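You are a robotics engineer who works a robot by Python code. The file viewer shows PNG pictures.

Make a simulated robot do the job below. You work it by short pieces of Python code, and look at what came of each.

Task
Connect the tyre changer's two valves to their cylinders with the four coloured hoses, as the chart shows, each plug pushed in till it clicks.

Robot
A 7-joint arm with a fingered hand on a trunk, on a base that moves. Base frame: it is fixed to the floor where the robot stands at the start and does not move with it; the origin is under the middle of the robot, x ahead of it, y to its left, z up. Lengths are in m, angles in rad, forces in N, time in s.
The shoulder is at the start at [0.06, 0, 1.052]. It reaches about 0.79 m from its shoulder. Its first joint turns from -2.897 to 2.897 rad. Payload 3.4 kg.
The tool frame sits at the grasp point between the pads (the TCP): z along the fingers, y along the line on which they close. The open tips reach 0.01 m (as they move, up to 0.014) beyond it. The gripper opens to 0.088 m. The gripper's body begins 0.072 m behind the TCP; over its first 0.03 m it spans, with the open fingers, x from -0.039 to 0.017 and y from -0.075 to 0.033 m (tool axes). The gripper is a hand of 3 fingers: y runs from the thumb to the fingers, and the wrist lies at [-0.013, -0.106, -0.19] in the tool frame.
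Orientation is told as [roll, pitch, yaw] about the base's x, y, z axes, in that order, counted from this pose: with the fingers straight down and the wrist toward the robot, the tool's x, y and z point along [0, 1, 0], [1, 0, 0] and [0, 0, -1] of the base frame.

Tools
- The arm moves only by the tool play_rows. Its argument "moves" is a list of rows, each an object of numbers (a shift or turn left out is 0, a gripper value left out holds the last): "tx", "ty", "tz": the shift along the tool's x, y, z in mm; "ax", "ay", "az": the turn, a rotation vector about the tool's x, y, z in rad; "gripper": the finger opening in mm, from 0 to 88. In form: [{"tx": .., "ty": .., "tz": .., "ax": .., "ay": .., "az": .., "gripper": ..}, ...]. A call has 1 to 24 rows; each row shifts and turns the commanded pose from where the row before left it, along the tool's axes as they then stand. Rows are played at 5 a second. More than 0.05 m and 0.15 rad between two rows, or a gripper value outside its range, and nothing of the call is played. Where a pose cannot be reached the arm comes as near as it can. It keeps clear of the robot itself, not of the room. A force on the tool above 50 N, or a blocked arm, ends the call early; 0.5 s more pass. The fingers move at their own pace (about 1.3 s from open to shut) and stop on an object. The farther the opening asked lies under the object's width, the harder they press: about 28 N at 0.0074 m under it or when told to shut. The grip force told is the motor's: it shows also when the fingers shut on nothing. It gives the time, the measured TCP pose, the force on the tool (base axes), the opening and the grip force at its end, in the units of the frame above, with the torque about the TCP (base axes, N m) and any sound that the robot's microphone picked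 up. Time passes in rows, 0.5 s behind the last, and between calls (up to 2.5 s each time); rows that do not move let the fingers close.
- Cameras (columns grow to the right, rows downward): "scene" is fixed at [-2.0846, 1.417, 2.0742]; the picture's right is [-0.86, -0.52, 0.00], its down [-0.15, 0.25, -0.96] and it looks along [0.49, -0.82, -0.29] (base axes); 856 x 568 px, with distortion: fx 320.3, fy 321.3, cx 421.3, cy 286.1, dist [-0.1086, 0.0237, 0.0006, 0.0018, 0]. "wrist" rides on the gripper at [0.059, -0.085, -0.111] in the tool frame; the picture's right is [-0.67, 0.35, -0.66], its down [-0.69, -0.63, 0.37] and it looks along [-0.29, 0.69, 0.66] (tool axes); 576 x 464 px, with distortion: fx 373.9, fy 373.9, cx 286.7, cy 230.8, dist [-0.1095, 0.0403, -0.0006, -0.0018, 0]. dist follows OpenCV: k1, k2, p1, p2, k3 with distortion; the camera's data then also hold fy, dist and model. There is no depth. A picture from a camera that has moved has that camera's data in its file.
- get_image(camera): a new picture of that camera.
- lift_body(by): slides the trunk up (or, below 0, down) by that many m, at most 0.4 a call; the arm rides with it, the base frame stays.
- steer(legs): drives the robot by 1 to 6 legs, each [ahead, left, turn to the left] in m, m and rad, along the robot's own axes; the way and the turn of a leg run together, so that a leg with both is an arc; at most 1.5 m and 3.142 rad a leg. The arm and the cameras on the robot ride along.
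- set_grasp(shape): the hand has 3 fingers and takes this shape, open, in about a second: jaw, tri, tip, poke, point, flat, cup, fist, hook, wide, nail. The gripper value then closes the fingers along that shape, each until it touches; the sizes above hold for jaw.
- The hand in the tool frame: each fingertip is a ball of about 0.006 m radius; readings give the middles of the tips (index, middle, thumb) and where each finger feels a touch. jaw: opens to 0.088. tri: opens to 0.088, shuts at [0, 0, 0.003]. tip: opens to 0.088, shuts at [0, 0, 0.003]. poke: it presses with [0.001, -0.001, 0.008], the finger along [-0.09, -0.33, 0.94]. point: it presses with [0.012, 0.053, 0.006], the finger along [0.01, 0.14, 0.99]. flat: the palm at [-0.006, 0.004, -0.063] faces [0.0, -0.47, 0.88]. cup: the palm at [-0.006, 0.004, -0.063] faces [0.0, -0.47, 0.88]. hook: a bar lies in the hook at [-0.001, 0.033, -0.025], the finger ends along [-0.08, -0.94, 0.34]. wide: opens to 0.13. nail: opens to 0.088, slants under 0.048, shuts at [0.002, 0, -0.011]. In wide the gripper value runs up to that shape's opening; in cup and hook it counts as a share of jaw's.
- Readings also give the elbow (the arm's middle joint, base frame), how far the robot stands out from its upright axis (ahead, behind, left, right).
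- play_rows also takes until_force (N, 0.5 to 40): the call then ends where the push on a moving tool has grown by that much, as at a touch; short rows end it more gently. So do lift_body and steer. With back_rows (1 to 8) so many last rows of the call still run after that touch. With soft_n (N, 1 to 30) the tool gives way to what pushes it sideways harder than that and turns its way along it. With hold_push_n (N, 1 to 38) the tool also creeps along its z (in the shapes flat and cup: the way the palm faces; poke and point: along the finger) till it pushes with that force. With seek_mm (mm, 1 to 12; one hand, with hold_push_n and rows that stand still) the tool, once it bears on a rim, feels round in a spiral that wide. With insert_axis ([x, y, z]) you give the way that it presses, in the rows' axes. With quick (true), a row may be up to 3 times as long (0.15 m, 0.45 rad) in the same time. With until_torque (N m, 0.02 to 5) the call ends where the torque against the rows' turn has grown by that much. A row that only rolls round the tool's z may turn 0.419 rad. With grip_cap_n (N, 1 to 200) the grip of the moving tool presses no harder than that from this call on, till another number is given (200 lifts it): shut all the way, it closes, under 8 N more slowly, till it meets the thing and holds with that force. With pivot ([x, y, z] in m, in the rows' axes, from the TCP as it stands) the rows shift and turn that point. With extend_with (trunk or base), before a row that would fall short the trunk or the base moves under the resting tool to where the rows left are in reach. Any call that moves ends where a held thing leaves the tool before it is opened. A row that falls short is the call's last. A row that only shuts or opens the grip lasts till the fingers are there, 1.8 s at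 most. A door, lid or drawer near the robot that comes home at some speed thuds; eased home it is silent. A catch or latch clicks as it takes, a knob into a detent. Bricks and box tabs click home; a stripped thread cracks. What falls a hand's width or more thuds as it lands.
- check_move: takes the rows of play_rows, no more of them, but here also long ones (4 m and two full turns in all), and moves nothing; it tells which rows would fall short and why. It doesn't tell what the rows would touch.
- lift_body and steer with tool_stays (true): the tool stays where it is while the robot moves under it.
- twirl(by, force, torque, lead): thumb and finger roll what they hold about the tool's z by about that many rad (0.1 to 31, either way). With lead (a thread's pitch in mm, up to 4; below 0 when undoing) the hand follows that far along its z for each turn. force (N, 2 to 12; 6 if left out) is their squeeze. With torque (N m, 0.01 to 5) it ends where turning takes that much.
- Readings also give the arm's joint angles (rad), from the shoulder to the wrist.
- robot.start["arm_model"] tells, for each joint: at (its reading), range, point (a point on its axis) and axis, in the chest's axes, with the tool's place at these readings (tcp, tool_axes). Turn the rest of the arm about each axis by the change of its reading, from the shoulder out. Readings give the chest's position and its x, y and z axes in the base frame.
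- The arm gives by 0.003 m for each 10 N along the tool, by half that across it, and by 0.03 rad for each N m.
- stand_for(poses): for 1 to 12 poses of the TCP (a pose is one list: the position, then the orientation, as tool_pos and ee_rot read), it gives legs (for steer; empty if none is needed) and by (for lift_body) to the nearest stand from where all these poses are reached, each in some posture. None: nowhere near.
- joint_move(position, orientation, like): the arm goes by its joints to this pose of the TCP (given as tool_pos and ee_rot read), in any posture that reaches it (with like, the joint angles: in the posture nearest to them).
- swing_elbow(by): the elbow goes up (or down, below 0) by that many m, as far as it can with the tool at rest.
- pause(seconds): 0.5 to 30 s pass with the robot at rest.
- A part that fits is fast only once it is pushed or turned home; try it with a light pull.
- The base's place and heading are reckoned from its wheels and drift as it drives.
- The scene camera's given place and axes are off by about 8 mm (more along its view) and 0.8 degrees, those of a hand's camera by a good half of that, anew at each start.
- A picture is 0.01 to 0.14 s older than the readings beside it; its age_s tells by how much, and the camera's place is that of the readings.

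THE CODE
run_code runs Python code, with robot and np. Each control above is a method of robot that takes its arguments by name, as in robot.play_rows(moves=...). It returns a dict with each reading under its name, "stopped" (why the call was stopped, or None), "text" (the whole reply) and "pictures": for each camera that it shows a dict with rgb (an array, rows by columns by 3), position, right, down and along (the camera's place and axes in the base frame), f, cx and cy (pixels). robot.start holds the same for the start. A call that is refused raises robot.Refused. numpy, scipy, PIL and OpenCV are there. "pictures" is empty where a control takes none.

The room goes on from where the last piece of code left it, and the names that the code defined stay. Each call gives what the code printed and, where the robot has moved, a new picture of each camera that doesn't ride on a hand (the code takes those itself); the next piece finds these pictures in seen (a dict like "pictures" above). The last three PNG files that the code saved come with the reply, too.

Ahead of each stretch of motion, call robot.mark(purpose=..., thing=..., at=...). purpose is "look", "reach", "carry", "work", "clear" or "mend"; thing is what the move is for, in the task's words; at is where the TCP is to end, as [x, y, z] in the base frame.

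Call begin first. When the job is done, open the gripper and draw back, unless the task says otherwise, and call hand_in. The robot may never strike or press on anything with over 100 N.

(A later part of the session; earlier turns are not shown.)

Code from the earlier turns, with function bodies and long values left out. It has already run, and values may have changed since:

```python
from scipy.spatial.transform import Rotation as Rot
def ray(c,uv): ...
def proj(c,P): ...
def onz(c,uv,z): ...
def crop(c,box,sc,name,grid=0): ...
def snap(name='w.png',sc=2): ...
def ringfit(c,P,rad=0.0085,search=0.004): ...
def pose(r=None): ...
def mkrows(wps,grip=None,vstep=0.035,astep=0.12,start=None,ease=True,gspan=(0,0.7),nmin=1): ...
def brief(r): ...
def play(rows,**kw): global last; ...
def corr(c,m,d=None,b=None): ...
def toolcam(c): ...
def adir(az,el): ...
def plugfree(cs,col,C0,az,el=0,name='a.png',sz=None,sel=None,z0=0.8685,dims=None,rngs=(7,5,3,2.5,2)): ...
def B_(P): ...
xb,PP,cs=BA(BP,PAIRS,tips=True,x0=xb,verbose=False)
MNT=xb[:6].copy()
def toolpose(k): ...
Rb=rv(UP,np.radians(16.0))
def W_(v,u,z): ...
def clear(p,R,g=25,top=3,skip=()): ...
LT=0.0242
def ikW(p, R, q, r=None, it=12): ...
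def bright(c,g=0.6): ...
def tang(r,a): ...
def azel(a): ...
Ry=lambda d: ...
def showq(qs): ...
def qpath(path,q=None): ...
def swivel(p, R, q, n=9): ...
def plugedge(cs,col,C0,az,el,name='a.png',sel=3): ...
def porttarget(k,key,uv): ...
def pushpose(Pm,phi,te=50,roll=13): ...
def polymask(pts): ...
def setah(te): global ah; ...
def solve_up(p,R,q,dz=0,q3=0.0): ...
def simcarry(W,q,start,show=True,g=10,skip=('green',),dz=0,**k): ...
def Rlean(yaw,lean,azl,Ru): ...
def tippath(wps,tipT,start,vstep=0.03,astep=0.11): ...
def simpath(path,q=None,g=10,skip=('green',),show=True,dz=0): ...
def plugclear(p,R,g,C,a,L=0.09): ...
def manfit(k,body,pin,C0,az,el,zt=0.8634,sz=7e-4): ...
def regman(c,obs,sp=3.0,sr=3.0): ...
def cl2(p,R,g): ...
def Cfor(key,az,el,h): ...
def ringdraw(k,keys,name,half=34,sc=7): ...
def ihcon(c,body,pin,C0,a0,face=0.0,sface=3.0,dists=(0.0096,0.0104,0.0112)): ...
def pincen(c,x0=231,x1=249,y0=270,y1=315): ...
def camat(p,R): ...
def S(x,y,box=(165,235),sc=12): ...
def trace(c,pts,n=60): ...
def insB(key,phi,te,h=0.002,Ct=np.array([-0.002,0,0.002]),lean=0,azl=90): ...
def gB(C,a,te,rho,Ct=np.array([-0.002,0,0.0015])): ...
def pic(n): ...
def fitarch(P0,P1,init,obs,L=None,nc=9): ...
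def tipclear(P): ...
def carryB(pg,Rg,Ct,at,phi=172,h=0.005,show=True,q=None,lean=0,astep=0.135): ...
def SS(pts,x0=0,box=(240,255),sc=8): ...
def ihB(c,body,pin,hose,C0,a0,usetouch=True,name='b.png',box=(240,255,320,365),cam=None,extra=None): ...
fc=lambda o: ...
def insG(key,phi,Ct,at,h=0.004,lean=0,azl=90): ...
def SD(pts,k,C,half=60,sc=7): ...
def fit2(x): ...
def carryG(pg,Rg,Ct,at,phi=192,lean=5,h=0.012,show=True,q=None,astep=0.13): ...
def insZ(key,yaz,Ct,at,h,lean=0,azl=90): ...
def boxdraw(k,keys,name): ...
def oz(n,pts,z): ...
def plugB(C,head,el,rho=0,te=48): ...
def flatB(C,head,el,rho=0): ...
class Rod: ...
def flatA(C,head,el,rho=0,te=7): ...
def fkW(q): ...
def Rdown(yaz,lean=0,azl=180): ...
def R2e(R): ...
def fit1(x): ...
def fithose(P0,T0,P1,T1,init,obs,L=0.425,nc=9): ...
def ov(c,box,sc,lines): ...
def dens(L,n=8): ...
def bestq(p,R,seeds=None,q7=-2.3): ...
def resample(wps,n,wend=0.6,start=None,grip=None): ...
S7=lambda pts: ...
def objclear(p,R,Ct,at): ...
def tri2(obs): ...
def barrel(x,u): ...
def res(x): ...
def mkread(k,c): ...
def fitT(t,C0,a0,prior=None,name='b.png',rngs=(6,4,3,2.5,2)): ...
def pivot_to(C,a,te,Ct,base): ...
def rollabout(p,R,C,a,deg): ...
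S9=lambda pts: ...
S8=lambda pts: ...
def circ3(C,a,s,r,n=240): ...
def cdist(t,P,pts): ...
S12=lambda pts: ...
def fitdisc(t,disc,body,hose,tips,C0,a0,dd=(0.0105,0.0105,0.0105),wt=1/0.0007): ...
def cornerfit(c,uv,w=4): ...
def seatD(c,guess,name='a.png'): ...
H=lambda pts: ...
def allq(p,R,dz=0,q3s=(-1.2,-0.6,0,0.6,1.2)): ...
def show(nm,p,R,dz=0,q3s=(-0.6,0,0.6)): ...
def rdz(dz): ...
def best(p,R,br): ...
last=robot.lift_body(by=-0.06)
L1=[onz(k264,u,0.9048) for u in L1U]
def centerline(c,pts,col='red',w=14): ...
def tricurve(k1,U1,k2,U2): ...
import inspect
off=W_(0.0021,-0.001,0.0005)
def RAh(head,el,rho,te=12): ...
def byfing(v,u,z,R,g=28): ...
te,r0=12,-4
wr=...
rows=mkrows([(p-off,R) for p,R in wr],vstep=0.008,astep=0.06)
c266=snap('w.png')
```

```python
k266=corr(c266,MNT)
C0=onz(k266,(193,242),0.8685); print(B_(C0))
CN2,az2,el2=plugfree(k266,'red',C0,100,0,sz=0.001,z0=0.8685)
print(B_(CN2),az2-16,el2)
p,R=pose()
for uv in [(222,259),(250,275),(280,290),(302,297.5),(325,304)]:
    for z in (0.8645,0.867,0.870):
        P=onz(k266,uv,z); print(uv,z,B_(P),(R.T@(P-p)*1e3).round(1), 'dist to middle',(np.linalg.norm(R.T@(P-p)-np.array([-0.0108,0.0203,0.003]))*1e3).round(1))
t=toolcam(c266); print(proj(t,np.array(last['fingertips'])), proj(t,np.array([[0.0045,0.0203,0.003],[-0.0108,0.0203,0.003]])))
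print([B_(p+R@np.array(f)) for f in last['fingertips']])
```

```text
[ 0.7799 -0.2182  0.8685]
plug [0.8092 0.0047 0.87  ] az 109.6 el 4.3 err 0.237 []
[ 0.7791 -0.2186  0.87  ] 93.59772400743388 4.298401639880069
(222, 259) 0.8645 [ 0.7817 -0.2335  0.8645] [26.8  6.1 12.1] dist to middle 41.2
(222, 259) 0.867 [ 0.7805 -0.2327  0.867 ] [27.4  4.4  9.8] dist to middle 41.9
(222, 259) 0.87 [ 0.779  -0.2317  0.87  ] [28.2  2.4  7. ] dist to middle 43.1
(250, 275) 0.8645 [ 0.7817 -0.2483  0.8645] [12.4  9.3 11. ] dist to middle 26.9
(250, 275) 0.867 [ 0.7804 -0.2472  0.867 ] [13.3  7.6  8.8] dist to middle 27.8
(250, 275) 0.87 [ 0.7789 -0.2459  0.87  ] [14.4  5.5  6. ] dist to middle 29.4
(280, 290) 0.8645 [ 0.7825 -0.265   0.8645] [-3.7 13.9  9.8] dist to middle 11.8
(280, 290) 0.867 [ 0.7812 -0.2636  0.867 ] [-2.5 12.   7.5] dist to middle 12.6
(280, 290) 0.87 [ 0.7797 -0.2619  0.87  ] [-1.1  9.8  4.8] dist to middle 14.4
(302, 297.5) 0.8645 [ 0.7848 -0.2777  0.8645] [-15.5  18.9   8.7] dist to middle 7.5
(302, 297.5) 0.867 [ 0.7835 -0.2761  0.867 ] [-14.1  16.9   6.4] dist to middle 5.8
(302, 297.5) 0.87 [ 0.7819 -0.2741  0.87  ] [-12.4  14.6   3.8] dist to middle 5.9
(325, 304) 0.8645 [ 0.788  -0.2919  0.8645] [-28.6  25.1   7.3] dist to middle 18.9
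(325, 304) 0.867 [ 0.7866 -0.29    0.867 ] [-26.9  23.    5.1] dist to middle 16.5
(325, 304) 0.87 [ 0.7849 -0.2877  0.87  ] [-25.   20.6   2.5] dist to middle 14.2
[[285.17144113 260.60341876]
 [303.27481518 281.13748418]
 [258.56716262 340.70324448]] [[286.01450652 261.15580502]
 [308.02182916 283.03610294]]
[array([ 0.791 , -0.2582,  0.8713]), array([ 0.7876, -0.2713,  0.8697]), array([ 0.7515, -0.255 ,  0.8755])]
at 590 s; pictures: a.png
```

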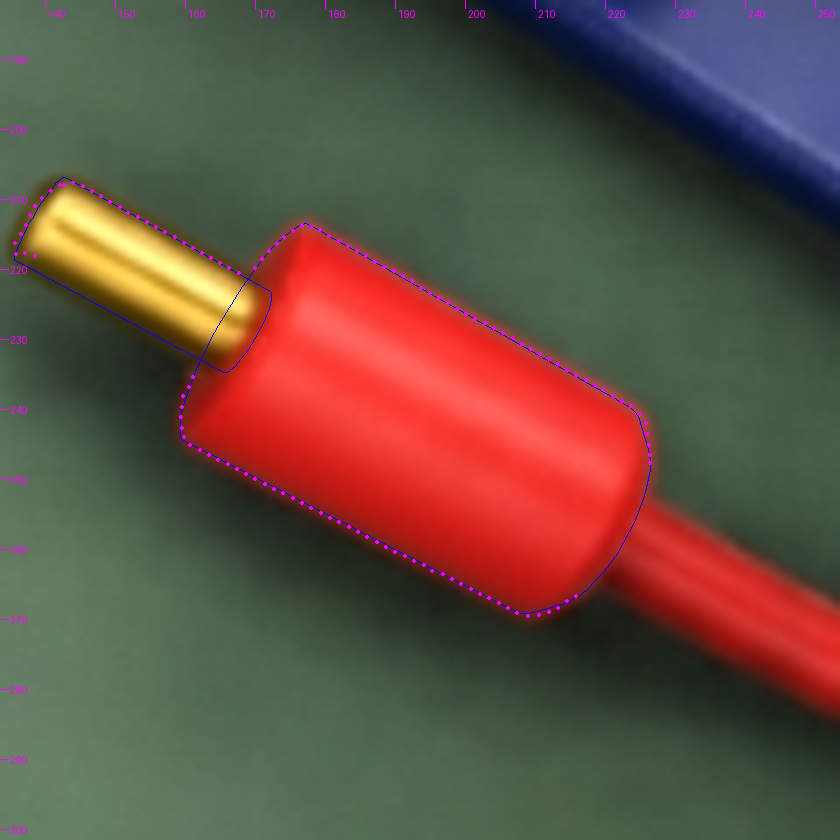

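```python
aN2=adir(az2,el2); Pp=CN2-0.027*aN2; Pp[2]=0.8683
Rp=RAh(82,0,-3,3); pp=Pp-Rp@np.array([-0.002,0,0.003])
print(B_(pp),fc(clear(pp,Rp,16,4,('red',))))
rows=mkrows([(pp,Rp)],grip=16,vstep=0.006,astep=0.06,gspan=(0,1))
q=simpath(mkrows.path,g=18,skip=('red',))
robot.mark(purpose='reach',thing='red hose, the stiff end behind its free plug',at=[float(x) for x in pp])
play(rows,until_force=4,grip_cap_n=7)
c267=snap('w.png'); print(B_(pose()[0]))
```

```text
[ 0.7813 -0.2436  0.8714] [(-0.4, 'table', 'middle'), (1.7, 'plate', 'index'), (11.1, 'V12', 'indexP'), (38.3, 'sp34', 'middle')]
[ 0.772  -0.2575  0.8755] [ 0.39  0.04  0.35  2.24 -0.2   0.33  0.36] 0.0 0.0 dq 0.01 [(2.9, 'table', 'middle'), (8.9, 'plate', 'index')]
[ 0.7739 -0.2547  0.8747] [ 0.39  0.05  0.35  2.25 -0.2   0.31  0.35] 0.0 0.0 dq 0.02 [(2.2, 'table', 'middle'), (7.6, 'plate', 'index')]
[ 0.7761 -0.2513  0.8737] [ 0.39  0.05  0.35  2.25 -0.2   0.28  0.34] 0.0 0.0 dq 0.02 [(1.4, 'table', 'middle'), (5.6, 'plate', 'index')]
[ 0.7783 -0.248   0.8727] [ 0.38  0.06  0.36  2.26 -0.2   0.26  0.33] 0.0 0.0 dq 0.02 [(0.6, 'table', 'middle'), (3.6, 'plate', 'index')]
[ 0.7802 -0.2451  0.8718] [ 0.38  0.06  0.36  2.26 -0.2   0.24  0.32] 0.0 0.0 dq 0.02 [(-0.1, 'table', 'middle'), (2.1, 'plate', 'index')]
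[ 0.7813 -0.2436  0.8714] [ 0.38  0.06  0.36  2.26 -0.2   0.23  0.31] 0.0 0.0 dq 0.01 [(-0.4, 'table', 'middle'), (1.3, 'plate', 'index')]
stopped None
time_s 591.5
tool_pos [0.8186, -0.0193, 0.8708]
ee_rot [0.059, 0.055, 0.139]
contact_force [0.8, -1.6, 1.0]
moment [-0.02, 0.0, -0.01]
finger_gap 0.0166
grasp_force 0.1
fingertips [[0.0049, 0.014, 0.0026], [-0.0096, 0.0129, 0.0034], [-0.0001, -0.0144, 0.0019]]
joint angles [0.386, 0.066, 0.365, 2.26, -0.169, 0.229, 0.286]
elbow [0.4903, -0.1225, 1.2527]
   touch: [-, [-0.0083, 0.0283, 0.0005], -]
   joints allow a turn about the tool's z of: [0.0, 0.0]
   robot x, y, heading: [0.3829, -0.1507, 0.276]
   chest position: [0.3779, -0.1469, 0.9941]
[ 0.7816 -0.2442  0.8708]
at 591 s; pictures: scene, w.png
```

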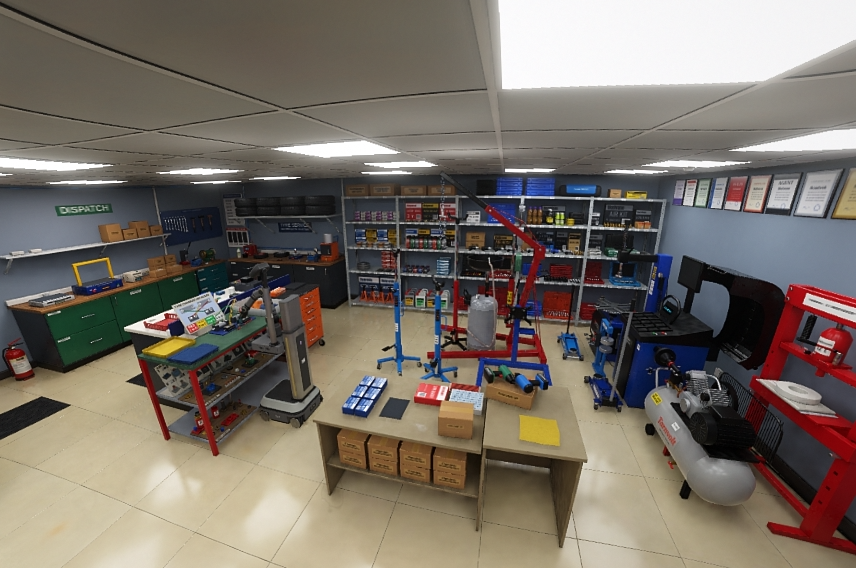

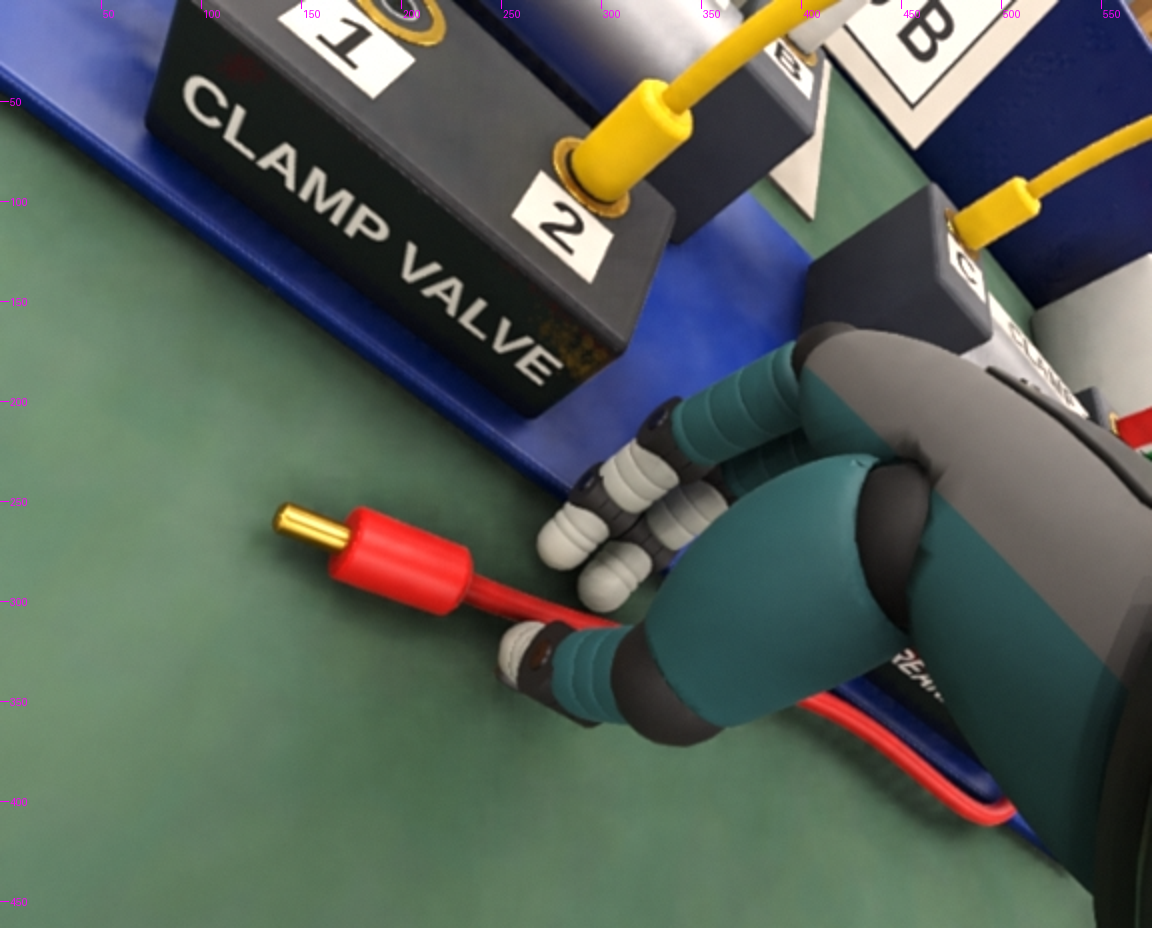

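```python
k267=corr(c267,MNT)
C0=onz(k267,(200,280),0.8690)
CN2,az2,el2=plugfree(k267,'red',C0,115,2,sz=0.001,z0=0.8685)
print(B_(CN2),az2-16,el2); aN2=adir(az2,el2)
p,R=pose()
for s in (0,0.012,0.02,0.03,0.037): print(s,(R.T@(CN2-s*aN2-p)*1e3).round(1))
```

```text
plug [0.8007 0.01   0.8693] az 119.9 el 2.8 err 0.247 []
[ 0.7724 -0.2111  0.8693] 103.88228583380659 2.8210549332554313
0 [ 31.3 -13.6   4.1]
0.012 [20.2 -9.1  3.8]
0.02 [12.8 -6.1  3.6]
0.03 [ 3.5 -2.4  3.3]
0.037 [-3.   0.3  3.2]
at 591 s; pictures: a.png
```

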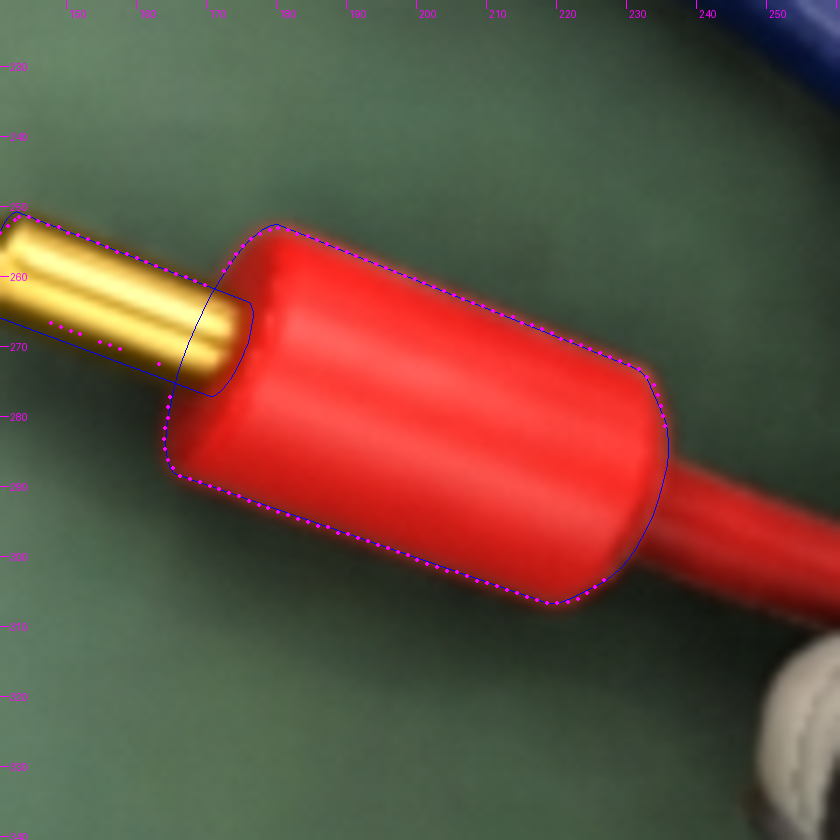

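```python
robot.mark(purpose='reach',thing='red hose, the stiff end behind its free plug',at=[float(x) for x in pose()[0]])
play([dict(tx=1.5,ty=-2.0,gripper=0),dict(gripper=0),dict(gripper=0)],grip_cap_n=7)
c268=snap('w.png'); print(B_(pose()[0]))
```

```text
stopped None
time_s 592.7
tool_pos [0.8162, -0.0171, 0.8726]
ee_rot [0.059, 0.052, 0.139]
contact_force [1.0, 0.5, 2.4]
moment [-0.02, -0.01, 0.02]
finger_gap 0.0001
grasp_force 2.9
fingertips [[0.0044, 0.0043, 0.0038], [-0.01, 0.0031, 0.0049], [0.0013, -0.0104, 0.0041]]
joint angles [0.38, 0.056, 0.365, 2.267, -0.169, 0.229, 0.293]
elbow [0.4843, -0.1207, 1.2534]
   mean force: [0.53, 0.32, 1.59]
   touch: [-, [-0.0119, 0.0023, 0.0119], -]
   joints allow a turn about the tool's z of: [0.0, 0.0]
   robot x, y, heading: [0.3829, -0.1507, 0.276]
   chest position: [0.3779, -0.1469, 0.9941]
[ 0.7799 -0.2414  0.8726]
at 593 s; pictures: scene, w.png
```

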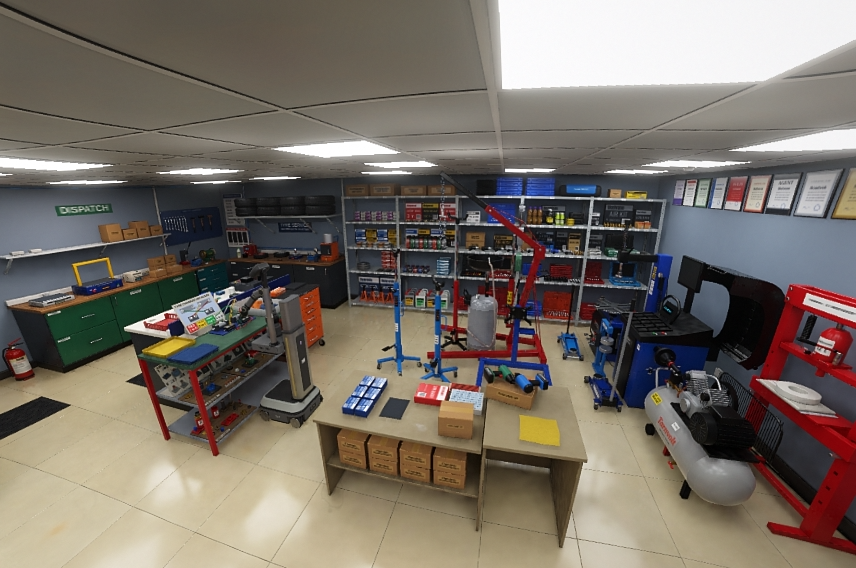

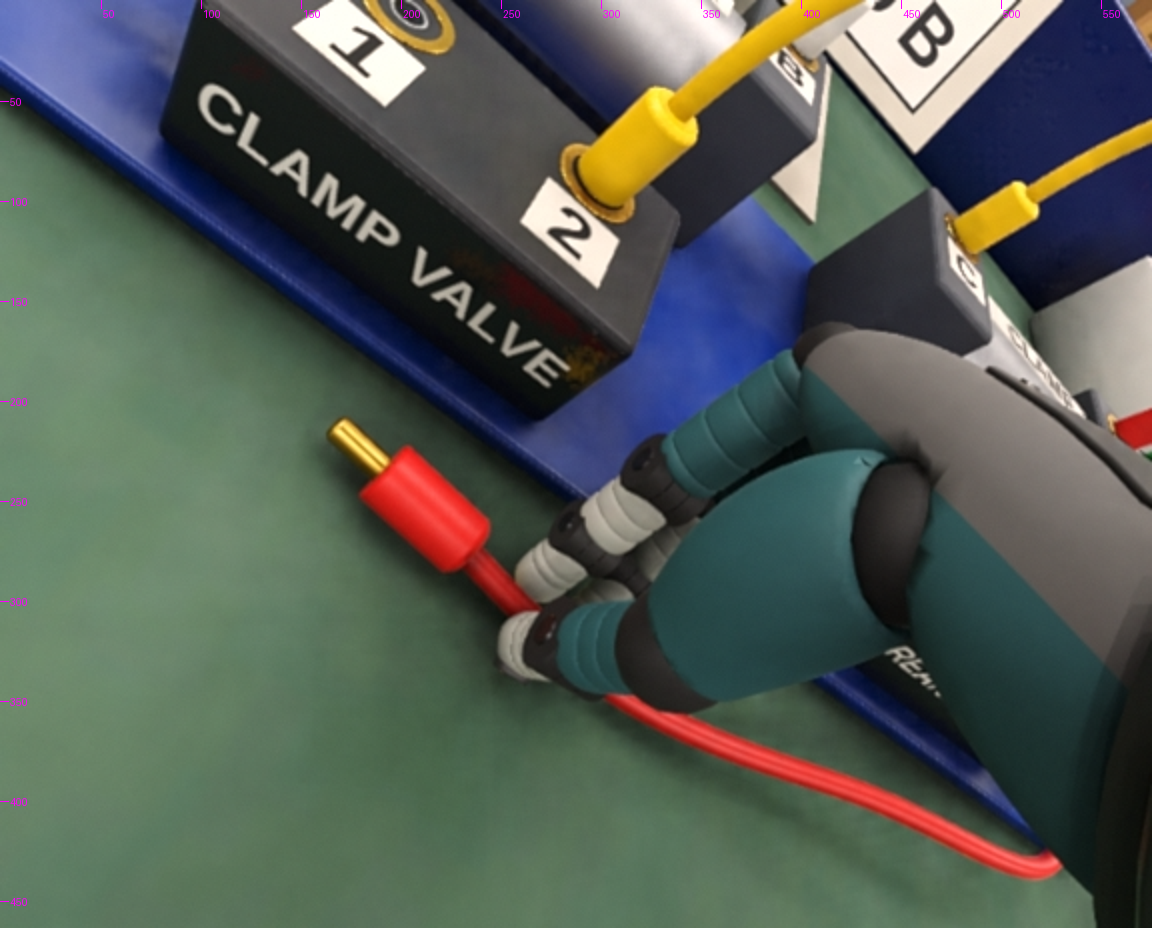

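```python
last=robot.pause(seconds=0.5); brief(last)
c269=snap(None)
k=corr(c269,MNT); C0=onz(k,(213,254),0.8690)
CN2,az2,el2=plugfree(k,'red',C0,88,2,sz=0.002,z0=0.8685)
print(B_(CN2),az2-16,el2); aN2=adir(az2,el2)
p,R=pose()
for s in (0,0.012,0.02,0.03,0.037): print(s,(R.T@(CN2-s*aN2-p)*1e3).round(1))
crop(bright(c269),(200,250,360,380),7,'b.png',10)
```

```text
stopped None
time_s 593.8
tool_pos [0.8157, -0.0174, 0.8723]
ee_rot [0.059, 0.055, 0.14]
contact_force [-0.7, 0.1, 2.7]
moment [-0.01, 0.02, 0.03]
finger_gap 0.0001
grasp_force 6.8
fingertips [[0.0061, 0.0051, 0.0047], [-0.0089, 0.004, 0.0051], [0.0015, -0.0098, 0.0043]]
joint angles [0.38, 0.056, 0.365, 2.269, -0.169, 0.23, 0.291]
elbow [0.4843, -0.1207, 1.2534]
   mean force: [-0.59, -0.44, 2.75]
   touch: [-, [-0.013, 0.0022, 0.0111], -]
   robot x, y, heading: [0.3829, -0.1507, 0.276]
   chest position: [0.3778, -0.147, 0.9941]
plug [0.8117 0.0158 0.8699] az 95.0 el 0.5 err 0.244 []
[ 0.7846 -0.2085  0.8699] 79.01624996201927 0.4807380066761135
0 [33.3  0.8  4.3]
0.012 [21.3  0.2  3.7]
0.02 [13.3 -0.3  3.4]
0.03 [ 3.3 -0.8  2.9]
0.037 [-3.6 -1.1  2.5]
at 594 s; pictures: scene, a.png, b.png
```

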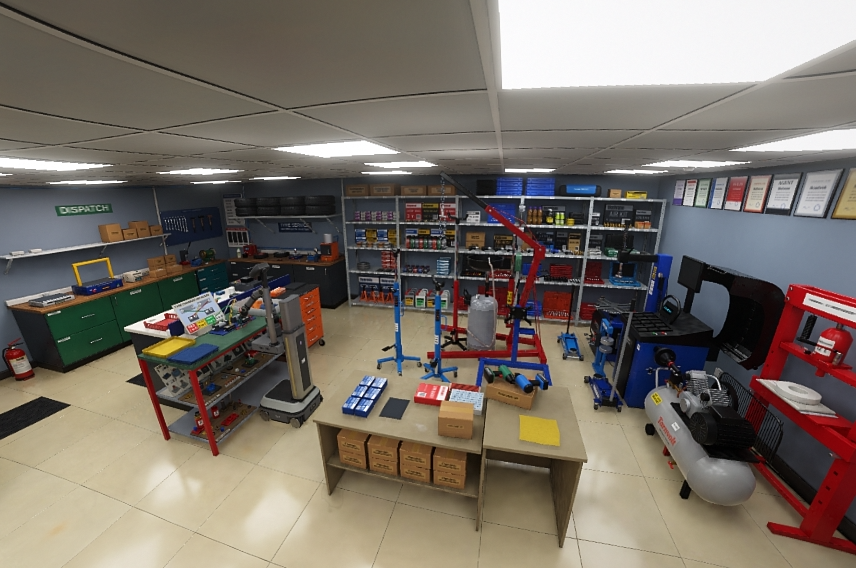

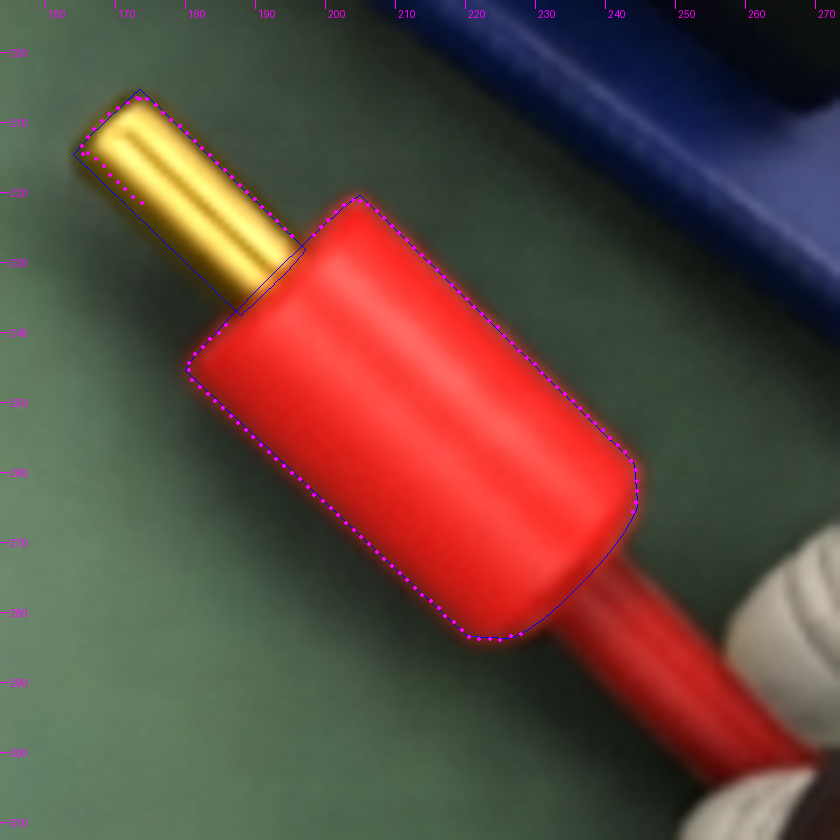

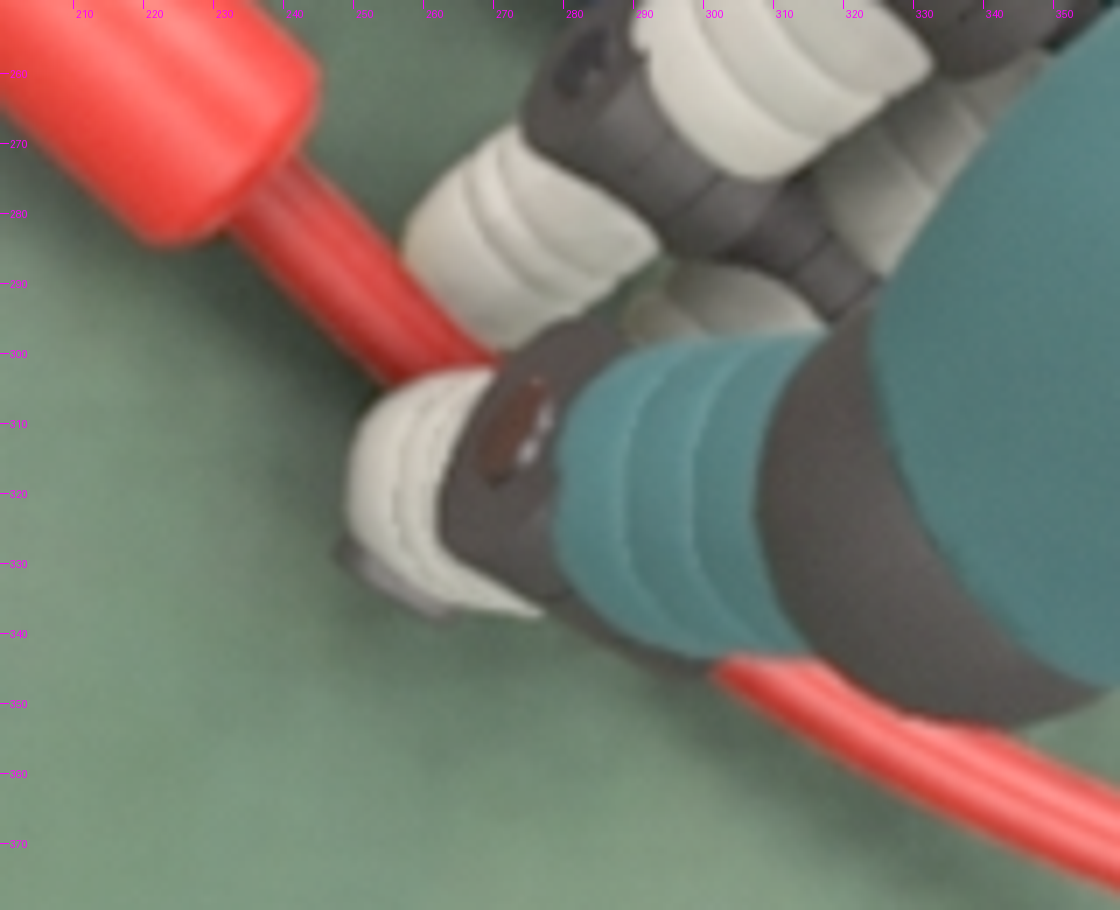

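```python
p,R=pose(); CtH=R.T@(CN2-p); atH=R.T@aN2; print(CtH,atH)
def holdH(C,head,el,rho):
    R=RAh(head,el,rho,0); a=R@atH; t=adir(head+16,el); ax=np.cross(a,t); R=Rot.from_rotvec(ax/np.linalg.norm(ax)*np.arcsin(np.linalg.norm(ax))).as_matrix()@R
    return W_(*C)-R@CtH,R
for rho in (-4,-8,-12):
    wc=[holdH((0.785,-0.214,0.877),76,3,-4),holdH((0.790,-0.236,0.8835),58,7,(rho-4)/2),holdH((0.803,-0.256,0.883),35,9,rho)]
    rows=mkrows(wc,vstep=0.012,astep=0.09)
    q=np.array(last['joint angles']); Q=[]
    for p_,R_ in mkrows.path:
        q,e,er,P=ikW(p_,R_,q,r=rdz(0),it=15); Q.append(q)
    Q=np.array(Q); print(rho,len(rows),'min|q6|',np.abs(Q[:,5]).min().round(2),'maxdq',np.abs(np.diff(Q,axis=0)).max().round(2),Q[-1].round(2))
rho=-8
wc=[holdH((0.785,-0.214,0.877),76,3,-4),holdH((0.790,-0.236,0.8835),58,7,(rho-4)/2),holdH((0.803,-0.256,0.883),35,9,rho)]
rows=mkrows(wc,vstep=0.012,astep=0.09)
simpath(mkrows.path,g=2,skip=('red',))
for p_,R_ in mkrows.path: print(B_(p_+R_@CtH),B_(p_+R_@(CtH+LT*atH)))
```

```text
[0.03327308 0.00077435 0.00430946] [0.99751605 0.05188352 0.04764266]
-4 11 min|q6| 0.25 maxdq 0.22 [ 0.36  0.03  0.4   2.28 -0.9   0.48  1.75]
-8 11 min|q6| 0.25 maxdq 0.18 [ 0.35  0.04  0.35  2.25 -0.7   0.47  1.54]
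-12 11 min|q6| 0.25 maxdq 0.15 [ 0.35  0.06  0.32  2.21 -0.51  0.48  1.33]
[ 0.7786 -0.2445  0.8759] [ 0.41  0.04  0.37  2.27 -0.09  0.25  0.23] 0.0 0.0 dq 0.08 [(4.1, 'table', 'middle'), (10.4, 'plate', 'index')]
[ 0.7774 -0.2493  0.8788] [ 0.41  0.03  0.36  2.27 -0.06  0.26  0.27] 0.0 0.0 dq 0.03 [(6.6, 'table', 'middle'), (13.4, 'plate', 'index')]
[ 0.7759 -0.2547  0.8804] [ 0.41  0.02  0.35  2.28 -0.14  0.27  0.41] 0.0 0.0 dq 0.15 [(8.0, 'table', 'middle'), (15.6, 'plate', 'index')]
[ 0.7746 -0.2596  0.8815] [ 0.4   0.01  0.34  2.28 -0.21  0.28  0.56] 0.0 0.0 dq 0.15 [(8.8, 'table', 'middle'), (17.2, 'plate', 'index')]
[ 0.7736 -0.2637  0.882 ] [ 0.4   0.01  0.33  2.28 -0.29  0.29  0.71] 0.0 0.0 dq 0.15 [(9.1, 'table', 'middle'), (18.2, 'plate', 'index')]
[ 0.7731 -0.2667  0.882 ] [ 0.39  0.    0.34  2.29 -0.39  0.31  0.89] 0.0 0.0 dq 0.18 [(8.9, 'table', 'middle'), (18.8, 'plate', 'index')]
[ 0.7731 -0.2695  0.882 ] [ 0.38  0.01  0.34  2.28 -0.49  0.34  1.07] 0.0 0.0 dq 0.18 [(8.8, 'table', 'middle'), (19.2, 'plate', 'index')]
[ 0.7736 -0.2721  0.8818] [ 0.38  0.01  0.34  2.28 -0.57  0.38  1.23] 0.0 0.0 dq 0.16 [(8.5, 'table', 'middle'), (19.2, 'plate', 'index')]
[ 0.7745 -0.2743  0.8813] [ 0.37  0.02  0.35  2.27 -0.63  0.41  1.37] 0.0 0.0 dq 0.14 [(7.9, 'table', 'middle'), (18.8, 'plate', 'index')]
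[ 0.7757 -0.2757  0.8807] [ 0.36  0.03  0.35  2.26 -0.68  0.45  1.48] 0.0 0.0 dq 0.11 [(7.2, 'table', 'middle'), (18.2, 'plate', 'index')]
[ 0.7764 -0.2763  0.8803] [ 0.35  0.04  0.35  2.25 -0.7   0.47  1.54] 0.0 0.0 dq 0.06 [(6.7, 'table', 'middle'), (17.7, 'plate', 'index')]
[ 0.7848 -0.2115  0.8743] [ 0.7901 -0.1879  0.8751]
[ 0.7855 -0.2168  0.8782] [ 0.7922 -0.1936  0.8797]
[ 0.7867 -0.2229  0.8805] [ 0.7952 -0.2004  0.8824]
[ 0.7879 -0.2288  0.8821] [ 0.7982 -0.207   0.8845]
[ 0.7893 -0.234   0.8832] [ 0.8013 -0.2132  0.886 ]
[ 0.7911 -0.2384  0.8837] [ 0.8047 -0.2186  0.8867]
[ 0.7933 -0.2428  0.8839] [ 0.8085 -0.2243  0.8871]
[ 0.7959 -0.2472  0.8839] [ 0.8126 -0.23    0.8874]
[ 0.7989 -0.2513  0.8838] [ 0.8169 -0.2356  0.8874]
[ 0.8015 -0.2545  0.8833] [ 0.8206 -0.2401  0.8871]
[ 0.803 -0.256  0.883] [ 0.8226 -0.2423  0.8868]
at 594 s; pictures: none, as the robot has not moved
```

```python
robot.mark(purpose='carry',thing='red hose, free plug propped on the plate edge for a firm grip',at=[float(x) for x in mkrows.path[-1][0]])
play(rows,until_force=5)
c270=snap('w.png'); print(B_(pose()[0]))
```

```text
stopped None
time_s 596.5
tool_pos [0.8222, -0.0508, 0.8807]
ee_rot [0.211, 0.124, -0.603]
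contact_force [0.1, 0.6, -0.7]
moment [-0.03, 0.01, 0.01]
finger_gap 0.0001
grasp_force 6.6
fingertips [[0.0061, 0.0051, 0.0047], [-0.0089, 0.004, 0.0051], [0.0015, -0.0098, 0.0043]]
joint angles [0.33, 0.038, 0.332, 2.253, -0.7, 0.466, 1.534]
elbow [0.4813, -0.1242, 1.2536]
   joints allow a turn about the tool's z of: [2.793, -0.175]
   robot x, y, heading: [0.3829, -0.1507, 0.276]
   chest position: [0.378, -0.1469, 0.9941]
[ 0.7763 -0.2755  0.8807]
at 596 s; pictures: scene, w.png
```

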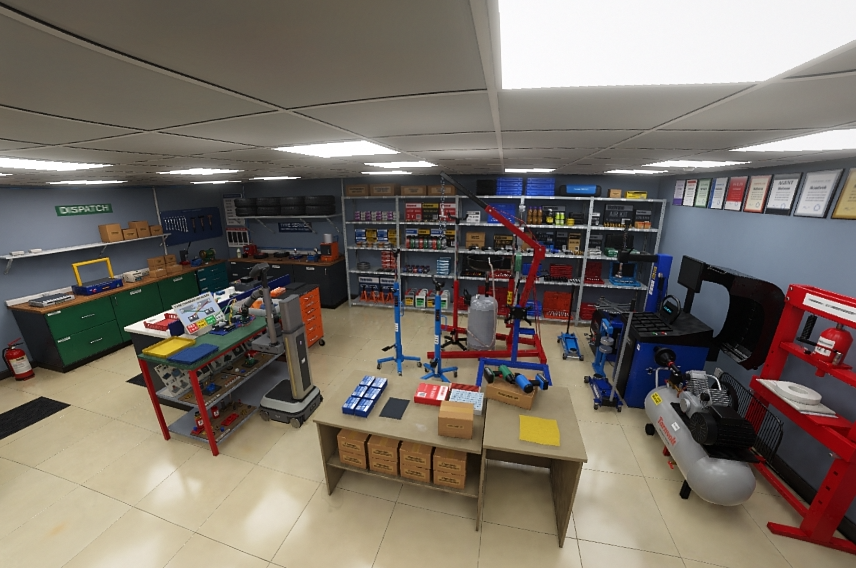

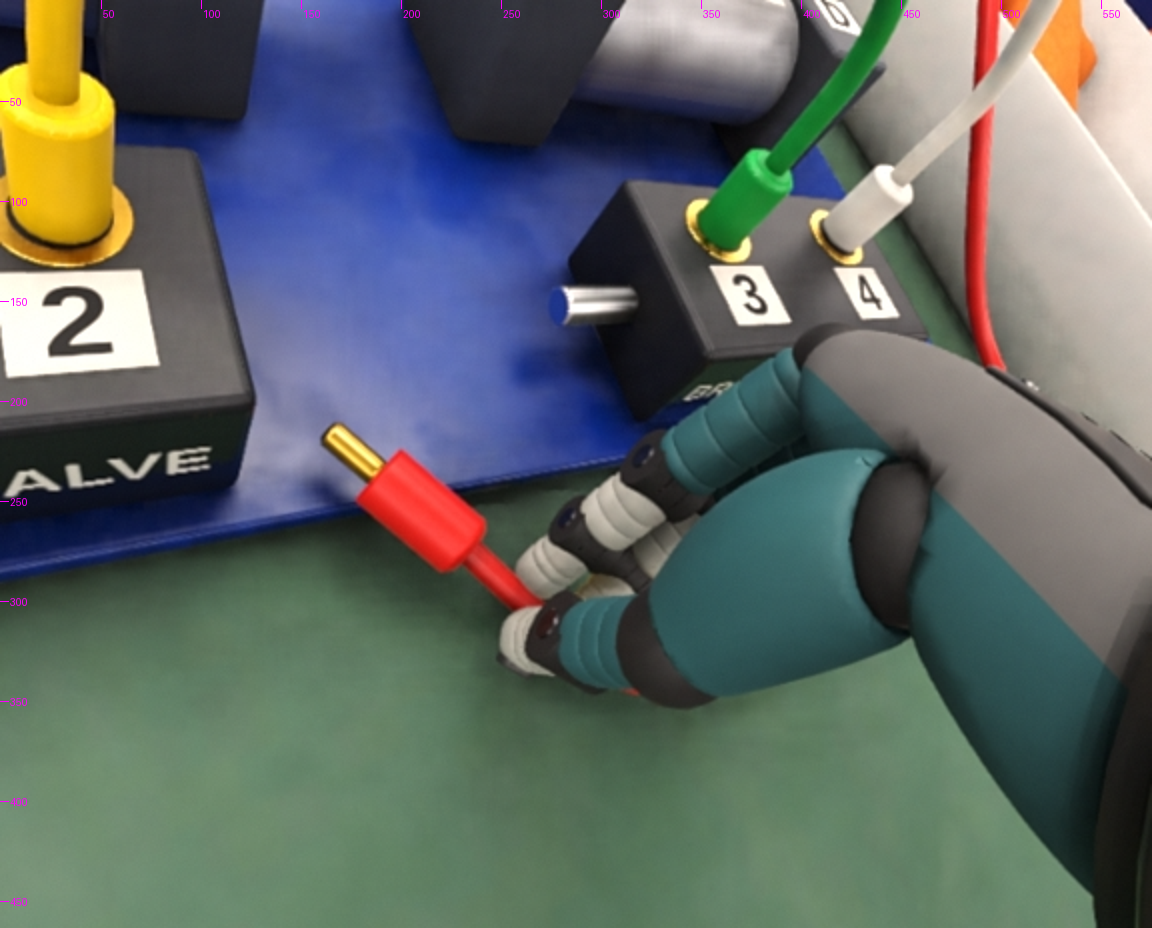

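```python
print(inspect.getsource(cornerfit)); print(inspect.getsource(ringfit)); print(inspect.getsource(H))
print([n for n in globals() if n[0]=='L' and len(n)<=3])
for n in ['L1','L2','L3','L4']:
    if n in globals(): print(n,np.round(np.array(globals()[n])@Rb,4))
k=corr(c270,MNT)
for key in ['p2','p3','p4']: print(key,proj(k,PP[key])*2)
Ct_,at_=fitT(toolcam(c270),CtH,atH,name='b.png')
```

```text
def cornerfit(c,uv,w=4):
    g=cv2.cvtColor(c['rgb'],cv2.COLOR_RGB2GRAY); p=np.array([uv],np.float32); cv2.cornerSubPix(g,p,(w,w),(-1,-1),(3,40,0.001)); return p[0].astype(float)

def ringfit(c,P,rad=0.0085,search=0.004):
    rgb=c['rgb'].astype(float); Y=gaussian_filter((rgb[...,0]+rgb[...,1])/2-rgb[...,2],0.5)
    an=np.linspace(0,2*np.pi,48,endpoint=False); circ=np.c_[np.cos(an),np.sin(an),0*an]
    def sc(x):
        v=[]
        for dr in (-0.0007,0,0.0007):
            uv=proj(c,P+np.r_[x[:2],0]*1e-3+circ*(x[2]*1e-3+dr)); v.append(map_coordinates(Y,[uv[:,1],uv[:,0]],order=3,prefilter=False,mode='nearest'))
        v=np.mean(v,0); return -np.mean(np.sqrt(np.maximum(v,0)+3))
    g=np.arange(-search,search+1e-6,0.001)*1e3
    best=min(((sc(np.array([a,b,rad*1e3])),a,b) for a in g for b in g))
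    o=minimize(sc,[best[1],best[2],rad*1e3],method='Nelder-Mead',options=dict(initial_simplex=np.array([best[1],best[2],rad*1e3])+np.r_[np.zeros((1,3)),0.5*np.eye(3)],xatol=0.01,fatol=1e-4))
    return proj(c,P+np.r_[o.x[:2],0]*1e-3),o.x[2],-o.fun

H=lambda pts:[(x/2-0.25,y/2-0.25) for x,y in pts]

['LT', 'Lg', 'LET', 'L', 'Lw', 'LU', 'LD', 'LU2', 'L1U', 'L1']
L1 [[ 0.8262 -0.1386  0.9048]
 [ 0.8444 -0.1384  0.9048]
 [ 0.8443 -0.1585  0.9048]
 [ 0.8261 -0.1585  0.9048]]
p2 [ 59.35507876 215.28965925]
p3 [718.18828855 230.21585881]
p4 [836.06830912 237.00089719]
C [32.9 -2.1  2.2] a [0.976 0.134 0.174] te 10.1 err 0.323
at 596 s; pictures: b.png
```

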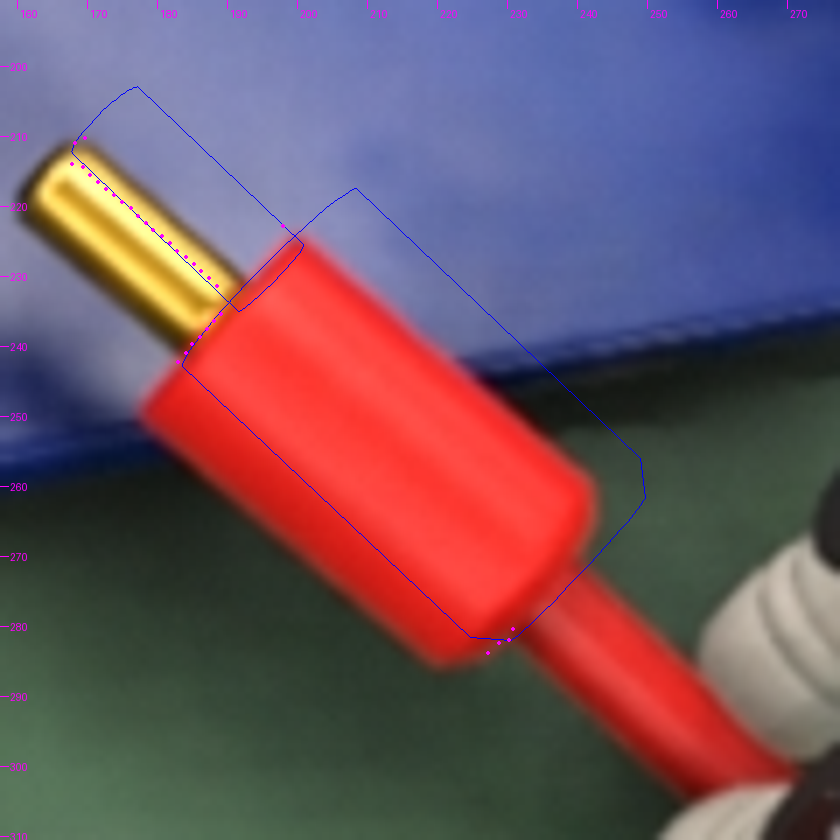

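```python
t=toolcam(c270)
print(proj(t,CtH),proj(toolcam(c269),CtH),proj(corr(c269,MNT),CN2))
r_=ray(t,(211,255)); print(r_)
o=t['position']; d=np.array(r_[1] if isinstance(r_,tuple) else r_); d=d/np.linalg.norm(d)
C0=o+d*((CtH-o)@d)
Ct_,at_=fitT(t,C0,np.array([1,0,0.03]),name='b.png')
k=corr(c270,MNT)
LL={key:np.array(L1)-PP['p1']+PP[key] for key in ('p1','p2','p3','p4')}
for key in ('p2','p3','p4'): print(key,(proj(k,LL[key])*2).round(0).tolist())
```

```text
[218.08234042 247.48314843] [218.08234042 247.48314843] [214.01718434 253.53675322]
[-0.19123875  0.57270112  0.79714564]
C [32.7 -2.   7.6] a [0.996 0.019 0.089] te 5.1 err 0.28
p2 [[7.0, 379.0], [-8.0, 274.0], [139.0, 271.0], [159.0, 367.0]]
p3 [[740.0, 325.0], [710.0, 265.0], [762.0, 265.0], [792.0, 322.0]]
p4 [[863.0, 319.0], [834.0, 267.0], [873.0, 268.0], [900.0, 317.0]]
at 596 s; pictures: b.png
```

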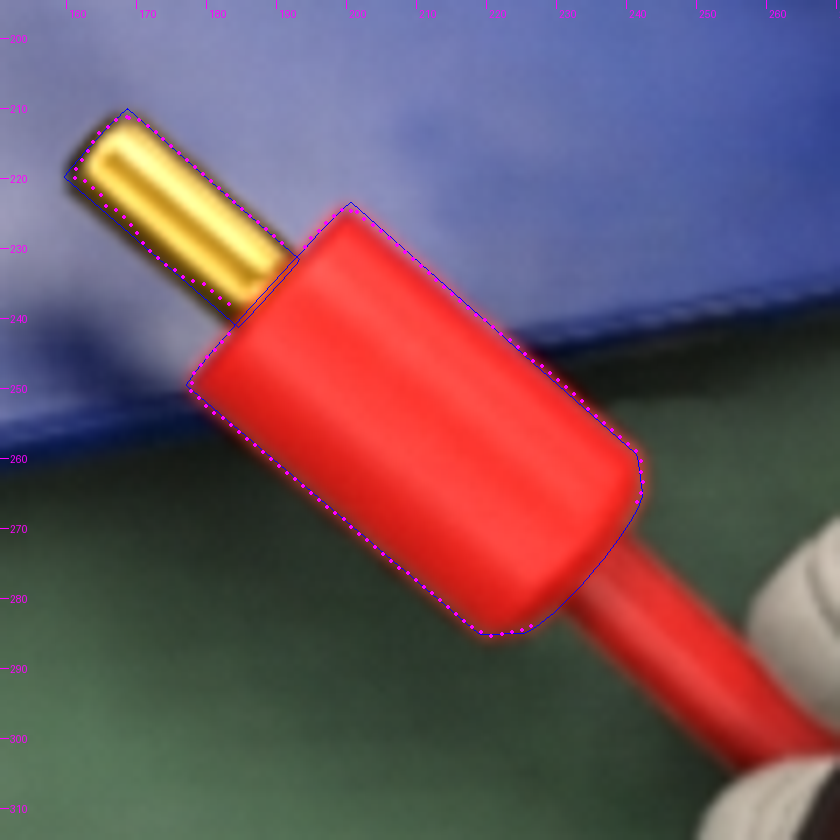

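```python
obs=[]
for key,idx in (('p2',[2,3]),('p3',[0,1,2,3]),('p4',[0,1,2,3])):
    for i in idx:
        u0=proj(k,LL[key][i]); u=cornerfit(c270,u0,4); obs.append((LL[key][i],u,0.6)); print(key,i,u0.round(1),u.round(1))
k270=regman(c270,obs)
pr,Rr=toolpose(k270); Cw=pr+Rr@Ct_; aw=Rr@at_
print('tool',B_(pr),'plug',B_(Cw),azel(aw))
edge=np.array([W_(0.8105,u,0.8697) for u in np.arange(-0.32,-0.2,0.005)])
ov(k270,np.array((0,150,400,330)),3,[(edge,'yellow'),(np.array([W_(0.8105,u,0.8615) for u in np.arange(-0.32,-0.2,0.005)]),'cyan')]).save('a.png')
print([B_(pr+Rr@np.array(f)) for f in last['fingertips']])
```

```text
p2 2 [ 69.6 135.6] [ 70.  134.5]
p2 3 [ 79.5 183.6] [ 79.4 182.2]
p3 0 [370.1 162.4] [368.8 162.1]
p3 1 [354.8 132.3] [354.6 131.9]
p3 2 [381.2 132.7] [380.6 132.5]
p3 3 [396.  161.1] [395.4 160.5]
p4 0 [431.3 159.3] [430.8 159.3]
p4 1 [416.9 133.4] [417.8 132.6]
p4 2 [436.3 133.9] [435.2 133.5]
p4 3 [450.2 158.4] [449.5 157.8]
d [-0.6 -0.1  0.3  0.1  0.6  1.1] res [-0.3 -0.   0.3  0.2  1.2 -0.3 -0.5 -0.2  0.1 -0.3  0.1  0.1 -0.1 -0.6 -2.3  0.7  1.1  0.   0.3  0.5] tool-read [ 0.7 -1.5  1.2]
tool [ 0.7771 -0.277   0.8819] plug [ 0.8017 -0.2541  0.8816] (38, 7)
[array([ 0.7854, -0.2762,  0.878 ]), array([ 0.7732, -0.2843,  0.8746]), array([ 0.7724, -0.2676,  0.8793])]
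at 596 s; pictures: a.png
```

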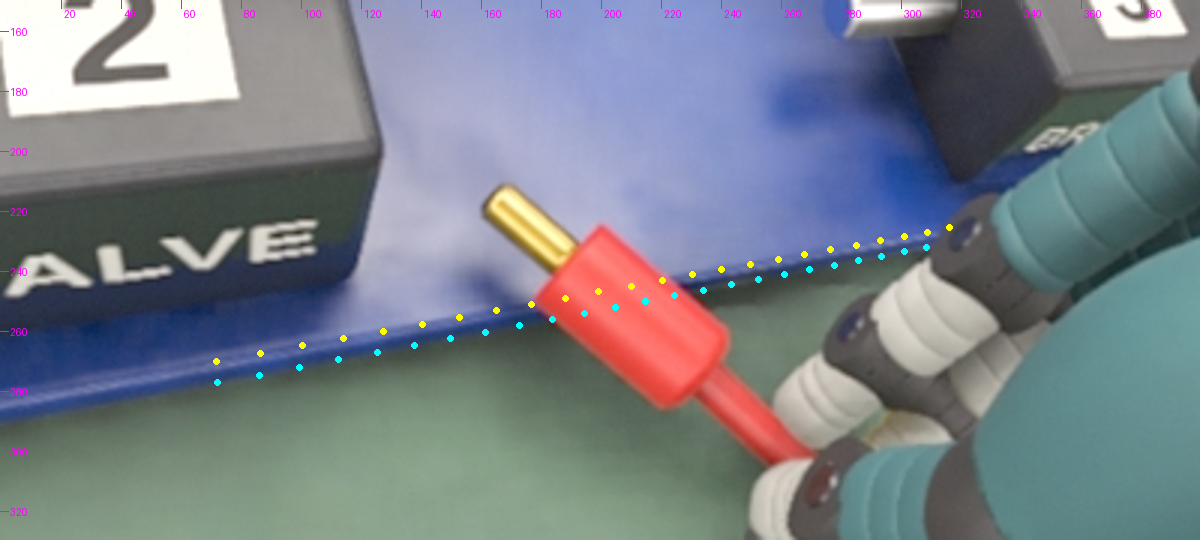

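```python
CtH,atH=Ct_,at_
toRead=mkread(k270,c270)
w1=holdH((0.808,-0.258,0.8805),30,6,-8); w2=holdH((0.8112,-0.259,0.8768),27,5,-8)
print(B_(w2[0]),fc(clear(*w2,2,3,('red',))),fc(clear(*w2,22,3,('red',))))
rows=mkrows([toRead(*w1),toRead(*w2)],vstep=0.004,astep=0.06)
simpath(mkrows.path,g=2,skip=('red',))
robot.mark(purpose='carry',thing='red hose, free plug propped on the plate edge for a firm grip',at=[float(x) for x in mkrows.path[-1][0]])
play(rows,until_force=4)
c271=snap('w.png'); print(B_(pose()[0]))
Ct_,at_=fitT(toolcam(c271),CtH,atH,name='b.png')
```

```text
[ 0.7828 -0.2771  0.8782] [(4.9, 'table', 'middle'), (12.9, 'plate', 'index'), (15.3, 'V34', 'index')] [(3.5, 'table', 'middle'), (9.0, 'plate', 'index'), (11.5, 'V34', 'index')]
[ 0.7768 -0.2756  0.8807] [ 0.32  0.04  0.34  2.25 -0.71  0.49  1.57] 0.0 0.0 dq 0.03 [(7.2, 'table', 'middle'), (17.8, 'plate', 'index')]
[ 0.7776 -0.2757  0.8806] [ 0.32  0.05  0.34  2.23 -0.73  0.52  1.61] 0.0 0.0 dq 0.05 [(7.1, 'table', 'middle'), (17.4, 'plate', 'index')]
[ 0.7788 -0.2759  0.8804] [ 0.31  0.07  0.34  2.22 -0.74  0.55  1.67] 0.0 0.0 dq 0.05 [(6.9, 'table', 'middle'), (16.7, 'plate', 'index')]
[ 0.78  -0.276  0.88 ] [ 0.3   0.08  0.34  2.2  -0.75  0.59  1.72] 0.0 0.0 dq 0.05 [(6.6, 'table', 'middle'), (15.8, 'plate', 'index')]
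[ 0.7814 -0.2757  0.8783] [ 0.29  0.1   0.35  2.18 -0.77  0.62  1.76] 0.0 0.0 dq 0.04 [(4.9, 'table', 'middle'), (14.0, 'plate', 'index')]
[ 0.7821 -0.2755  0.877 ] [ 0.28  0.11  0.35  2.17 -0.78  0.64  1.78] 0.0 0.0 dq 0.02 [(3.7, 'table', 'middle'), (12.7, 'plate', 'index')]
stopped None
time_s 598.0
tool_pos [0.8274, -0.049, 0.8763]
ee_rot [0.182, 0.138, -0.794]
contact_force [0.1, 0.0, 1.2]
moment [0.01, -0.01, 0.08]
finger_gap 0.0001
grasp_force 6.5
fingertips [[0.0061, 0.0051, 0.0047], [-0.0089, 0.004, 0.0051], [0.0015, -0.0098, 0.0043]]
joint angles [0.276, 0.115, 0.339, 2.171, -0.775, 0.63, 1.785]
elbow [0.5002, -0.1194, 1.2505]
   joints allow a turn about the tool's z of: [2.618, -0.524]
   robot x, y, heading: [0.3829, -0.1507, 0.276]
   chest position: [0.3781, -0.1469, 0.9941]
[ 0.7818 -0.2752  0.8763]
C [32.7 -3.1  5.9] a [0.999 0.002 0.05 ] te 2.9 err 0.184
at 598 s; pictures: scene, w.png, b.png
```

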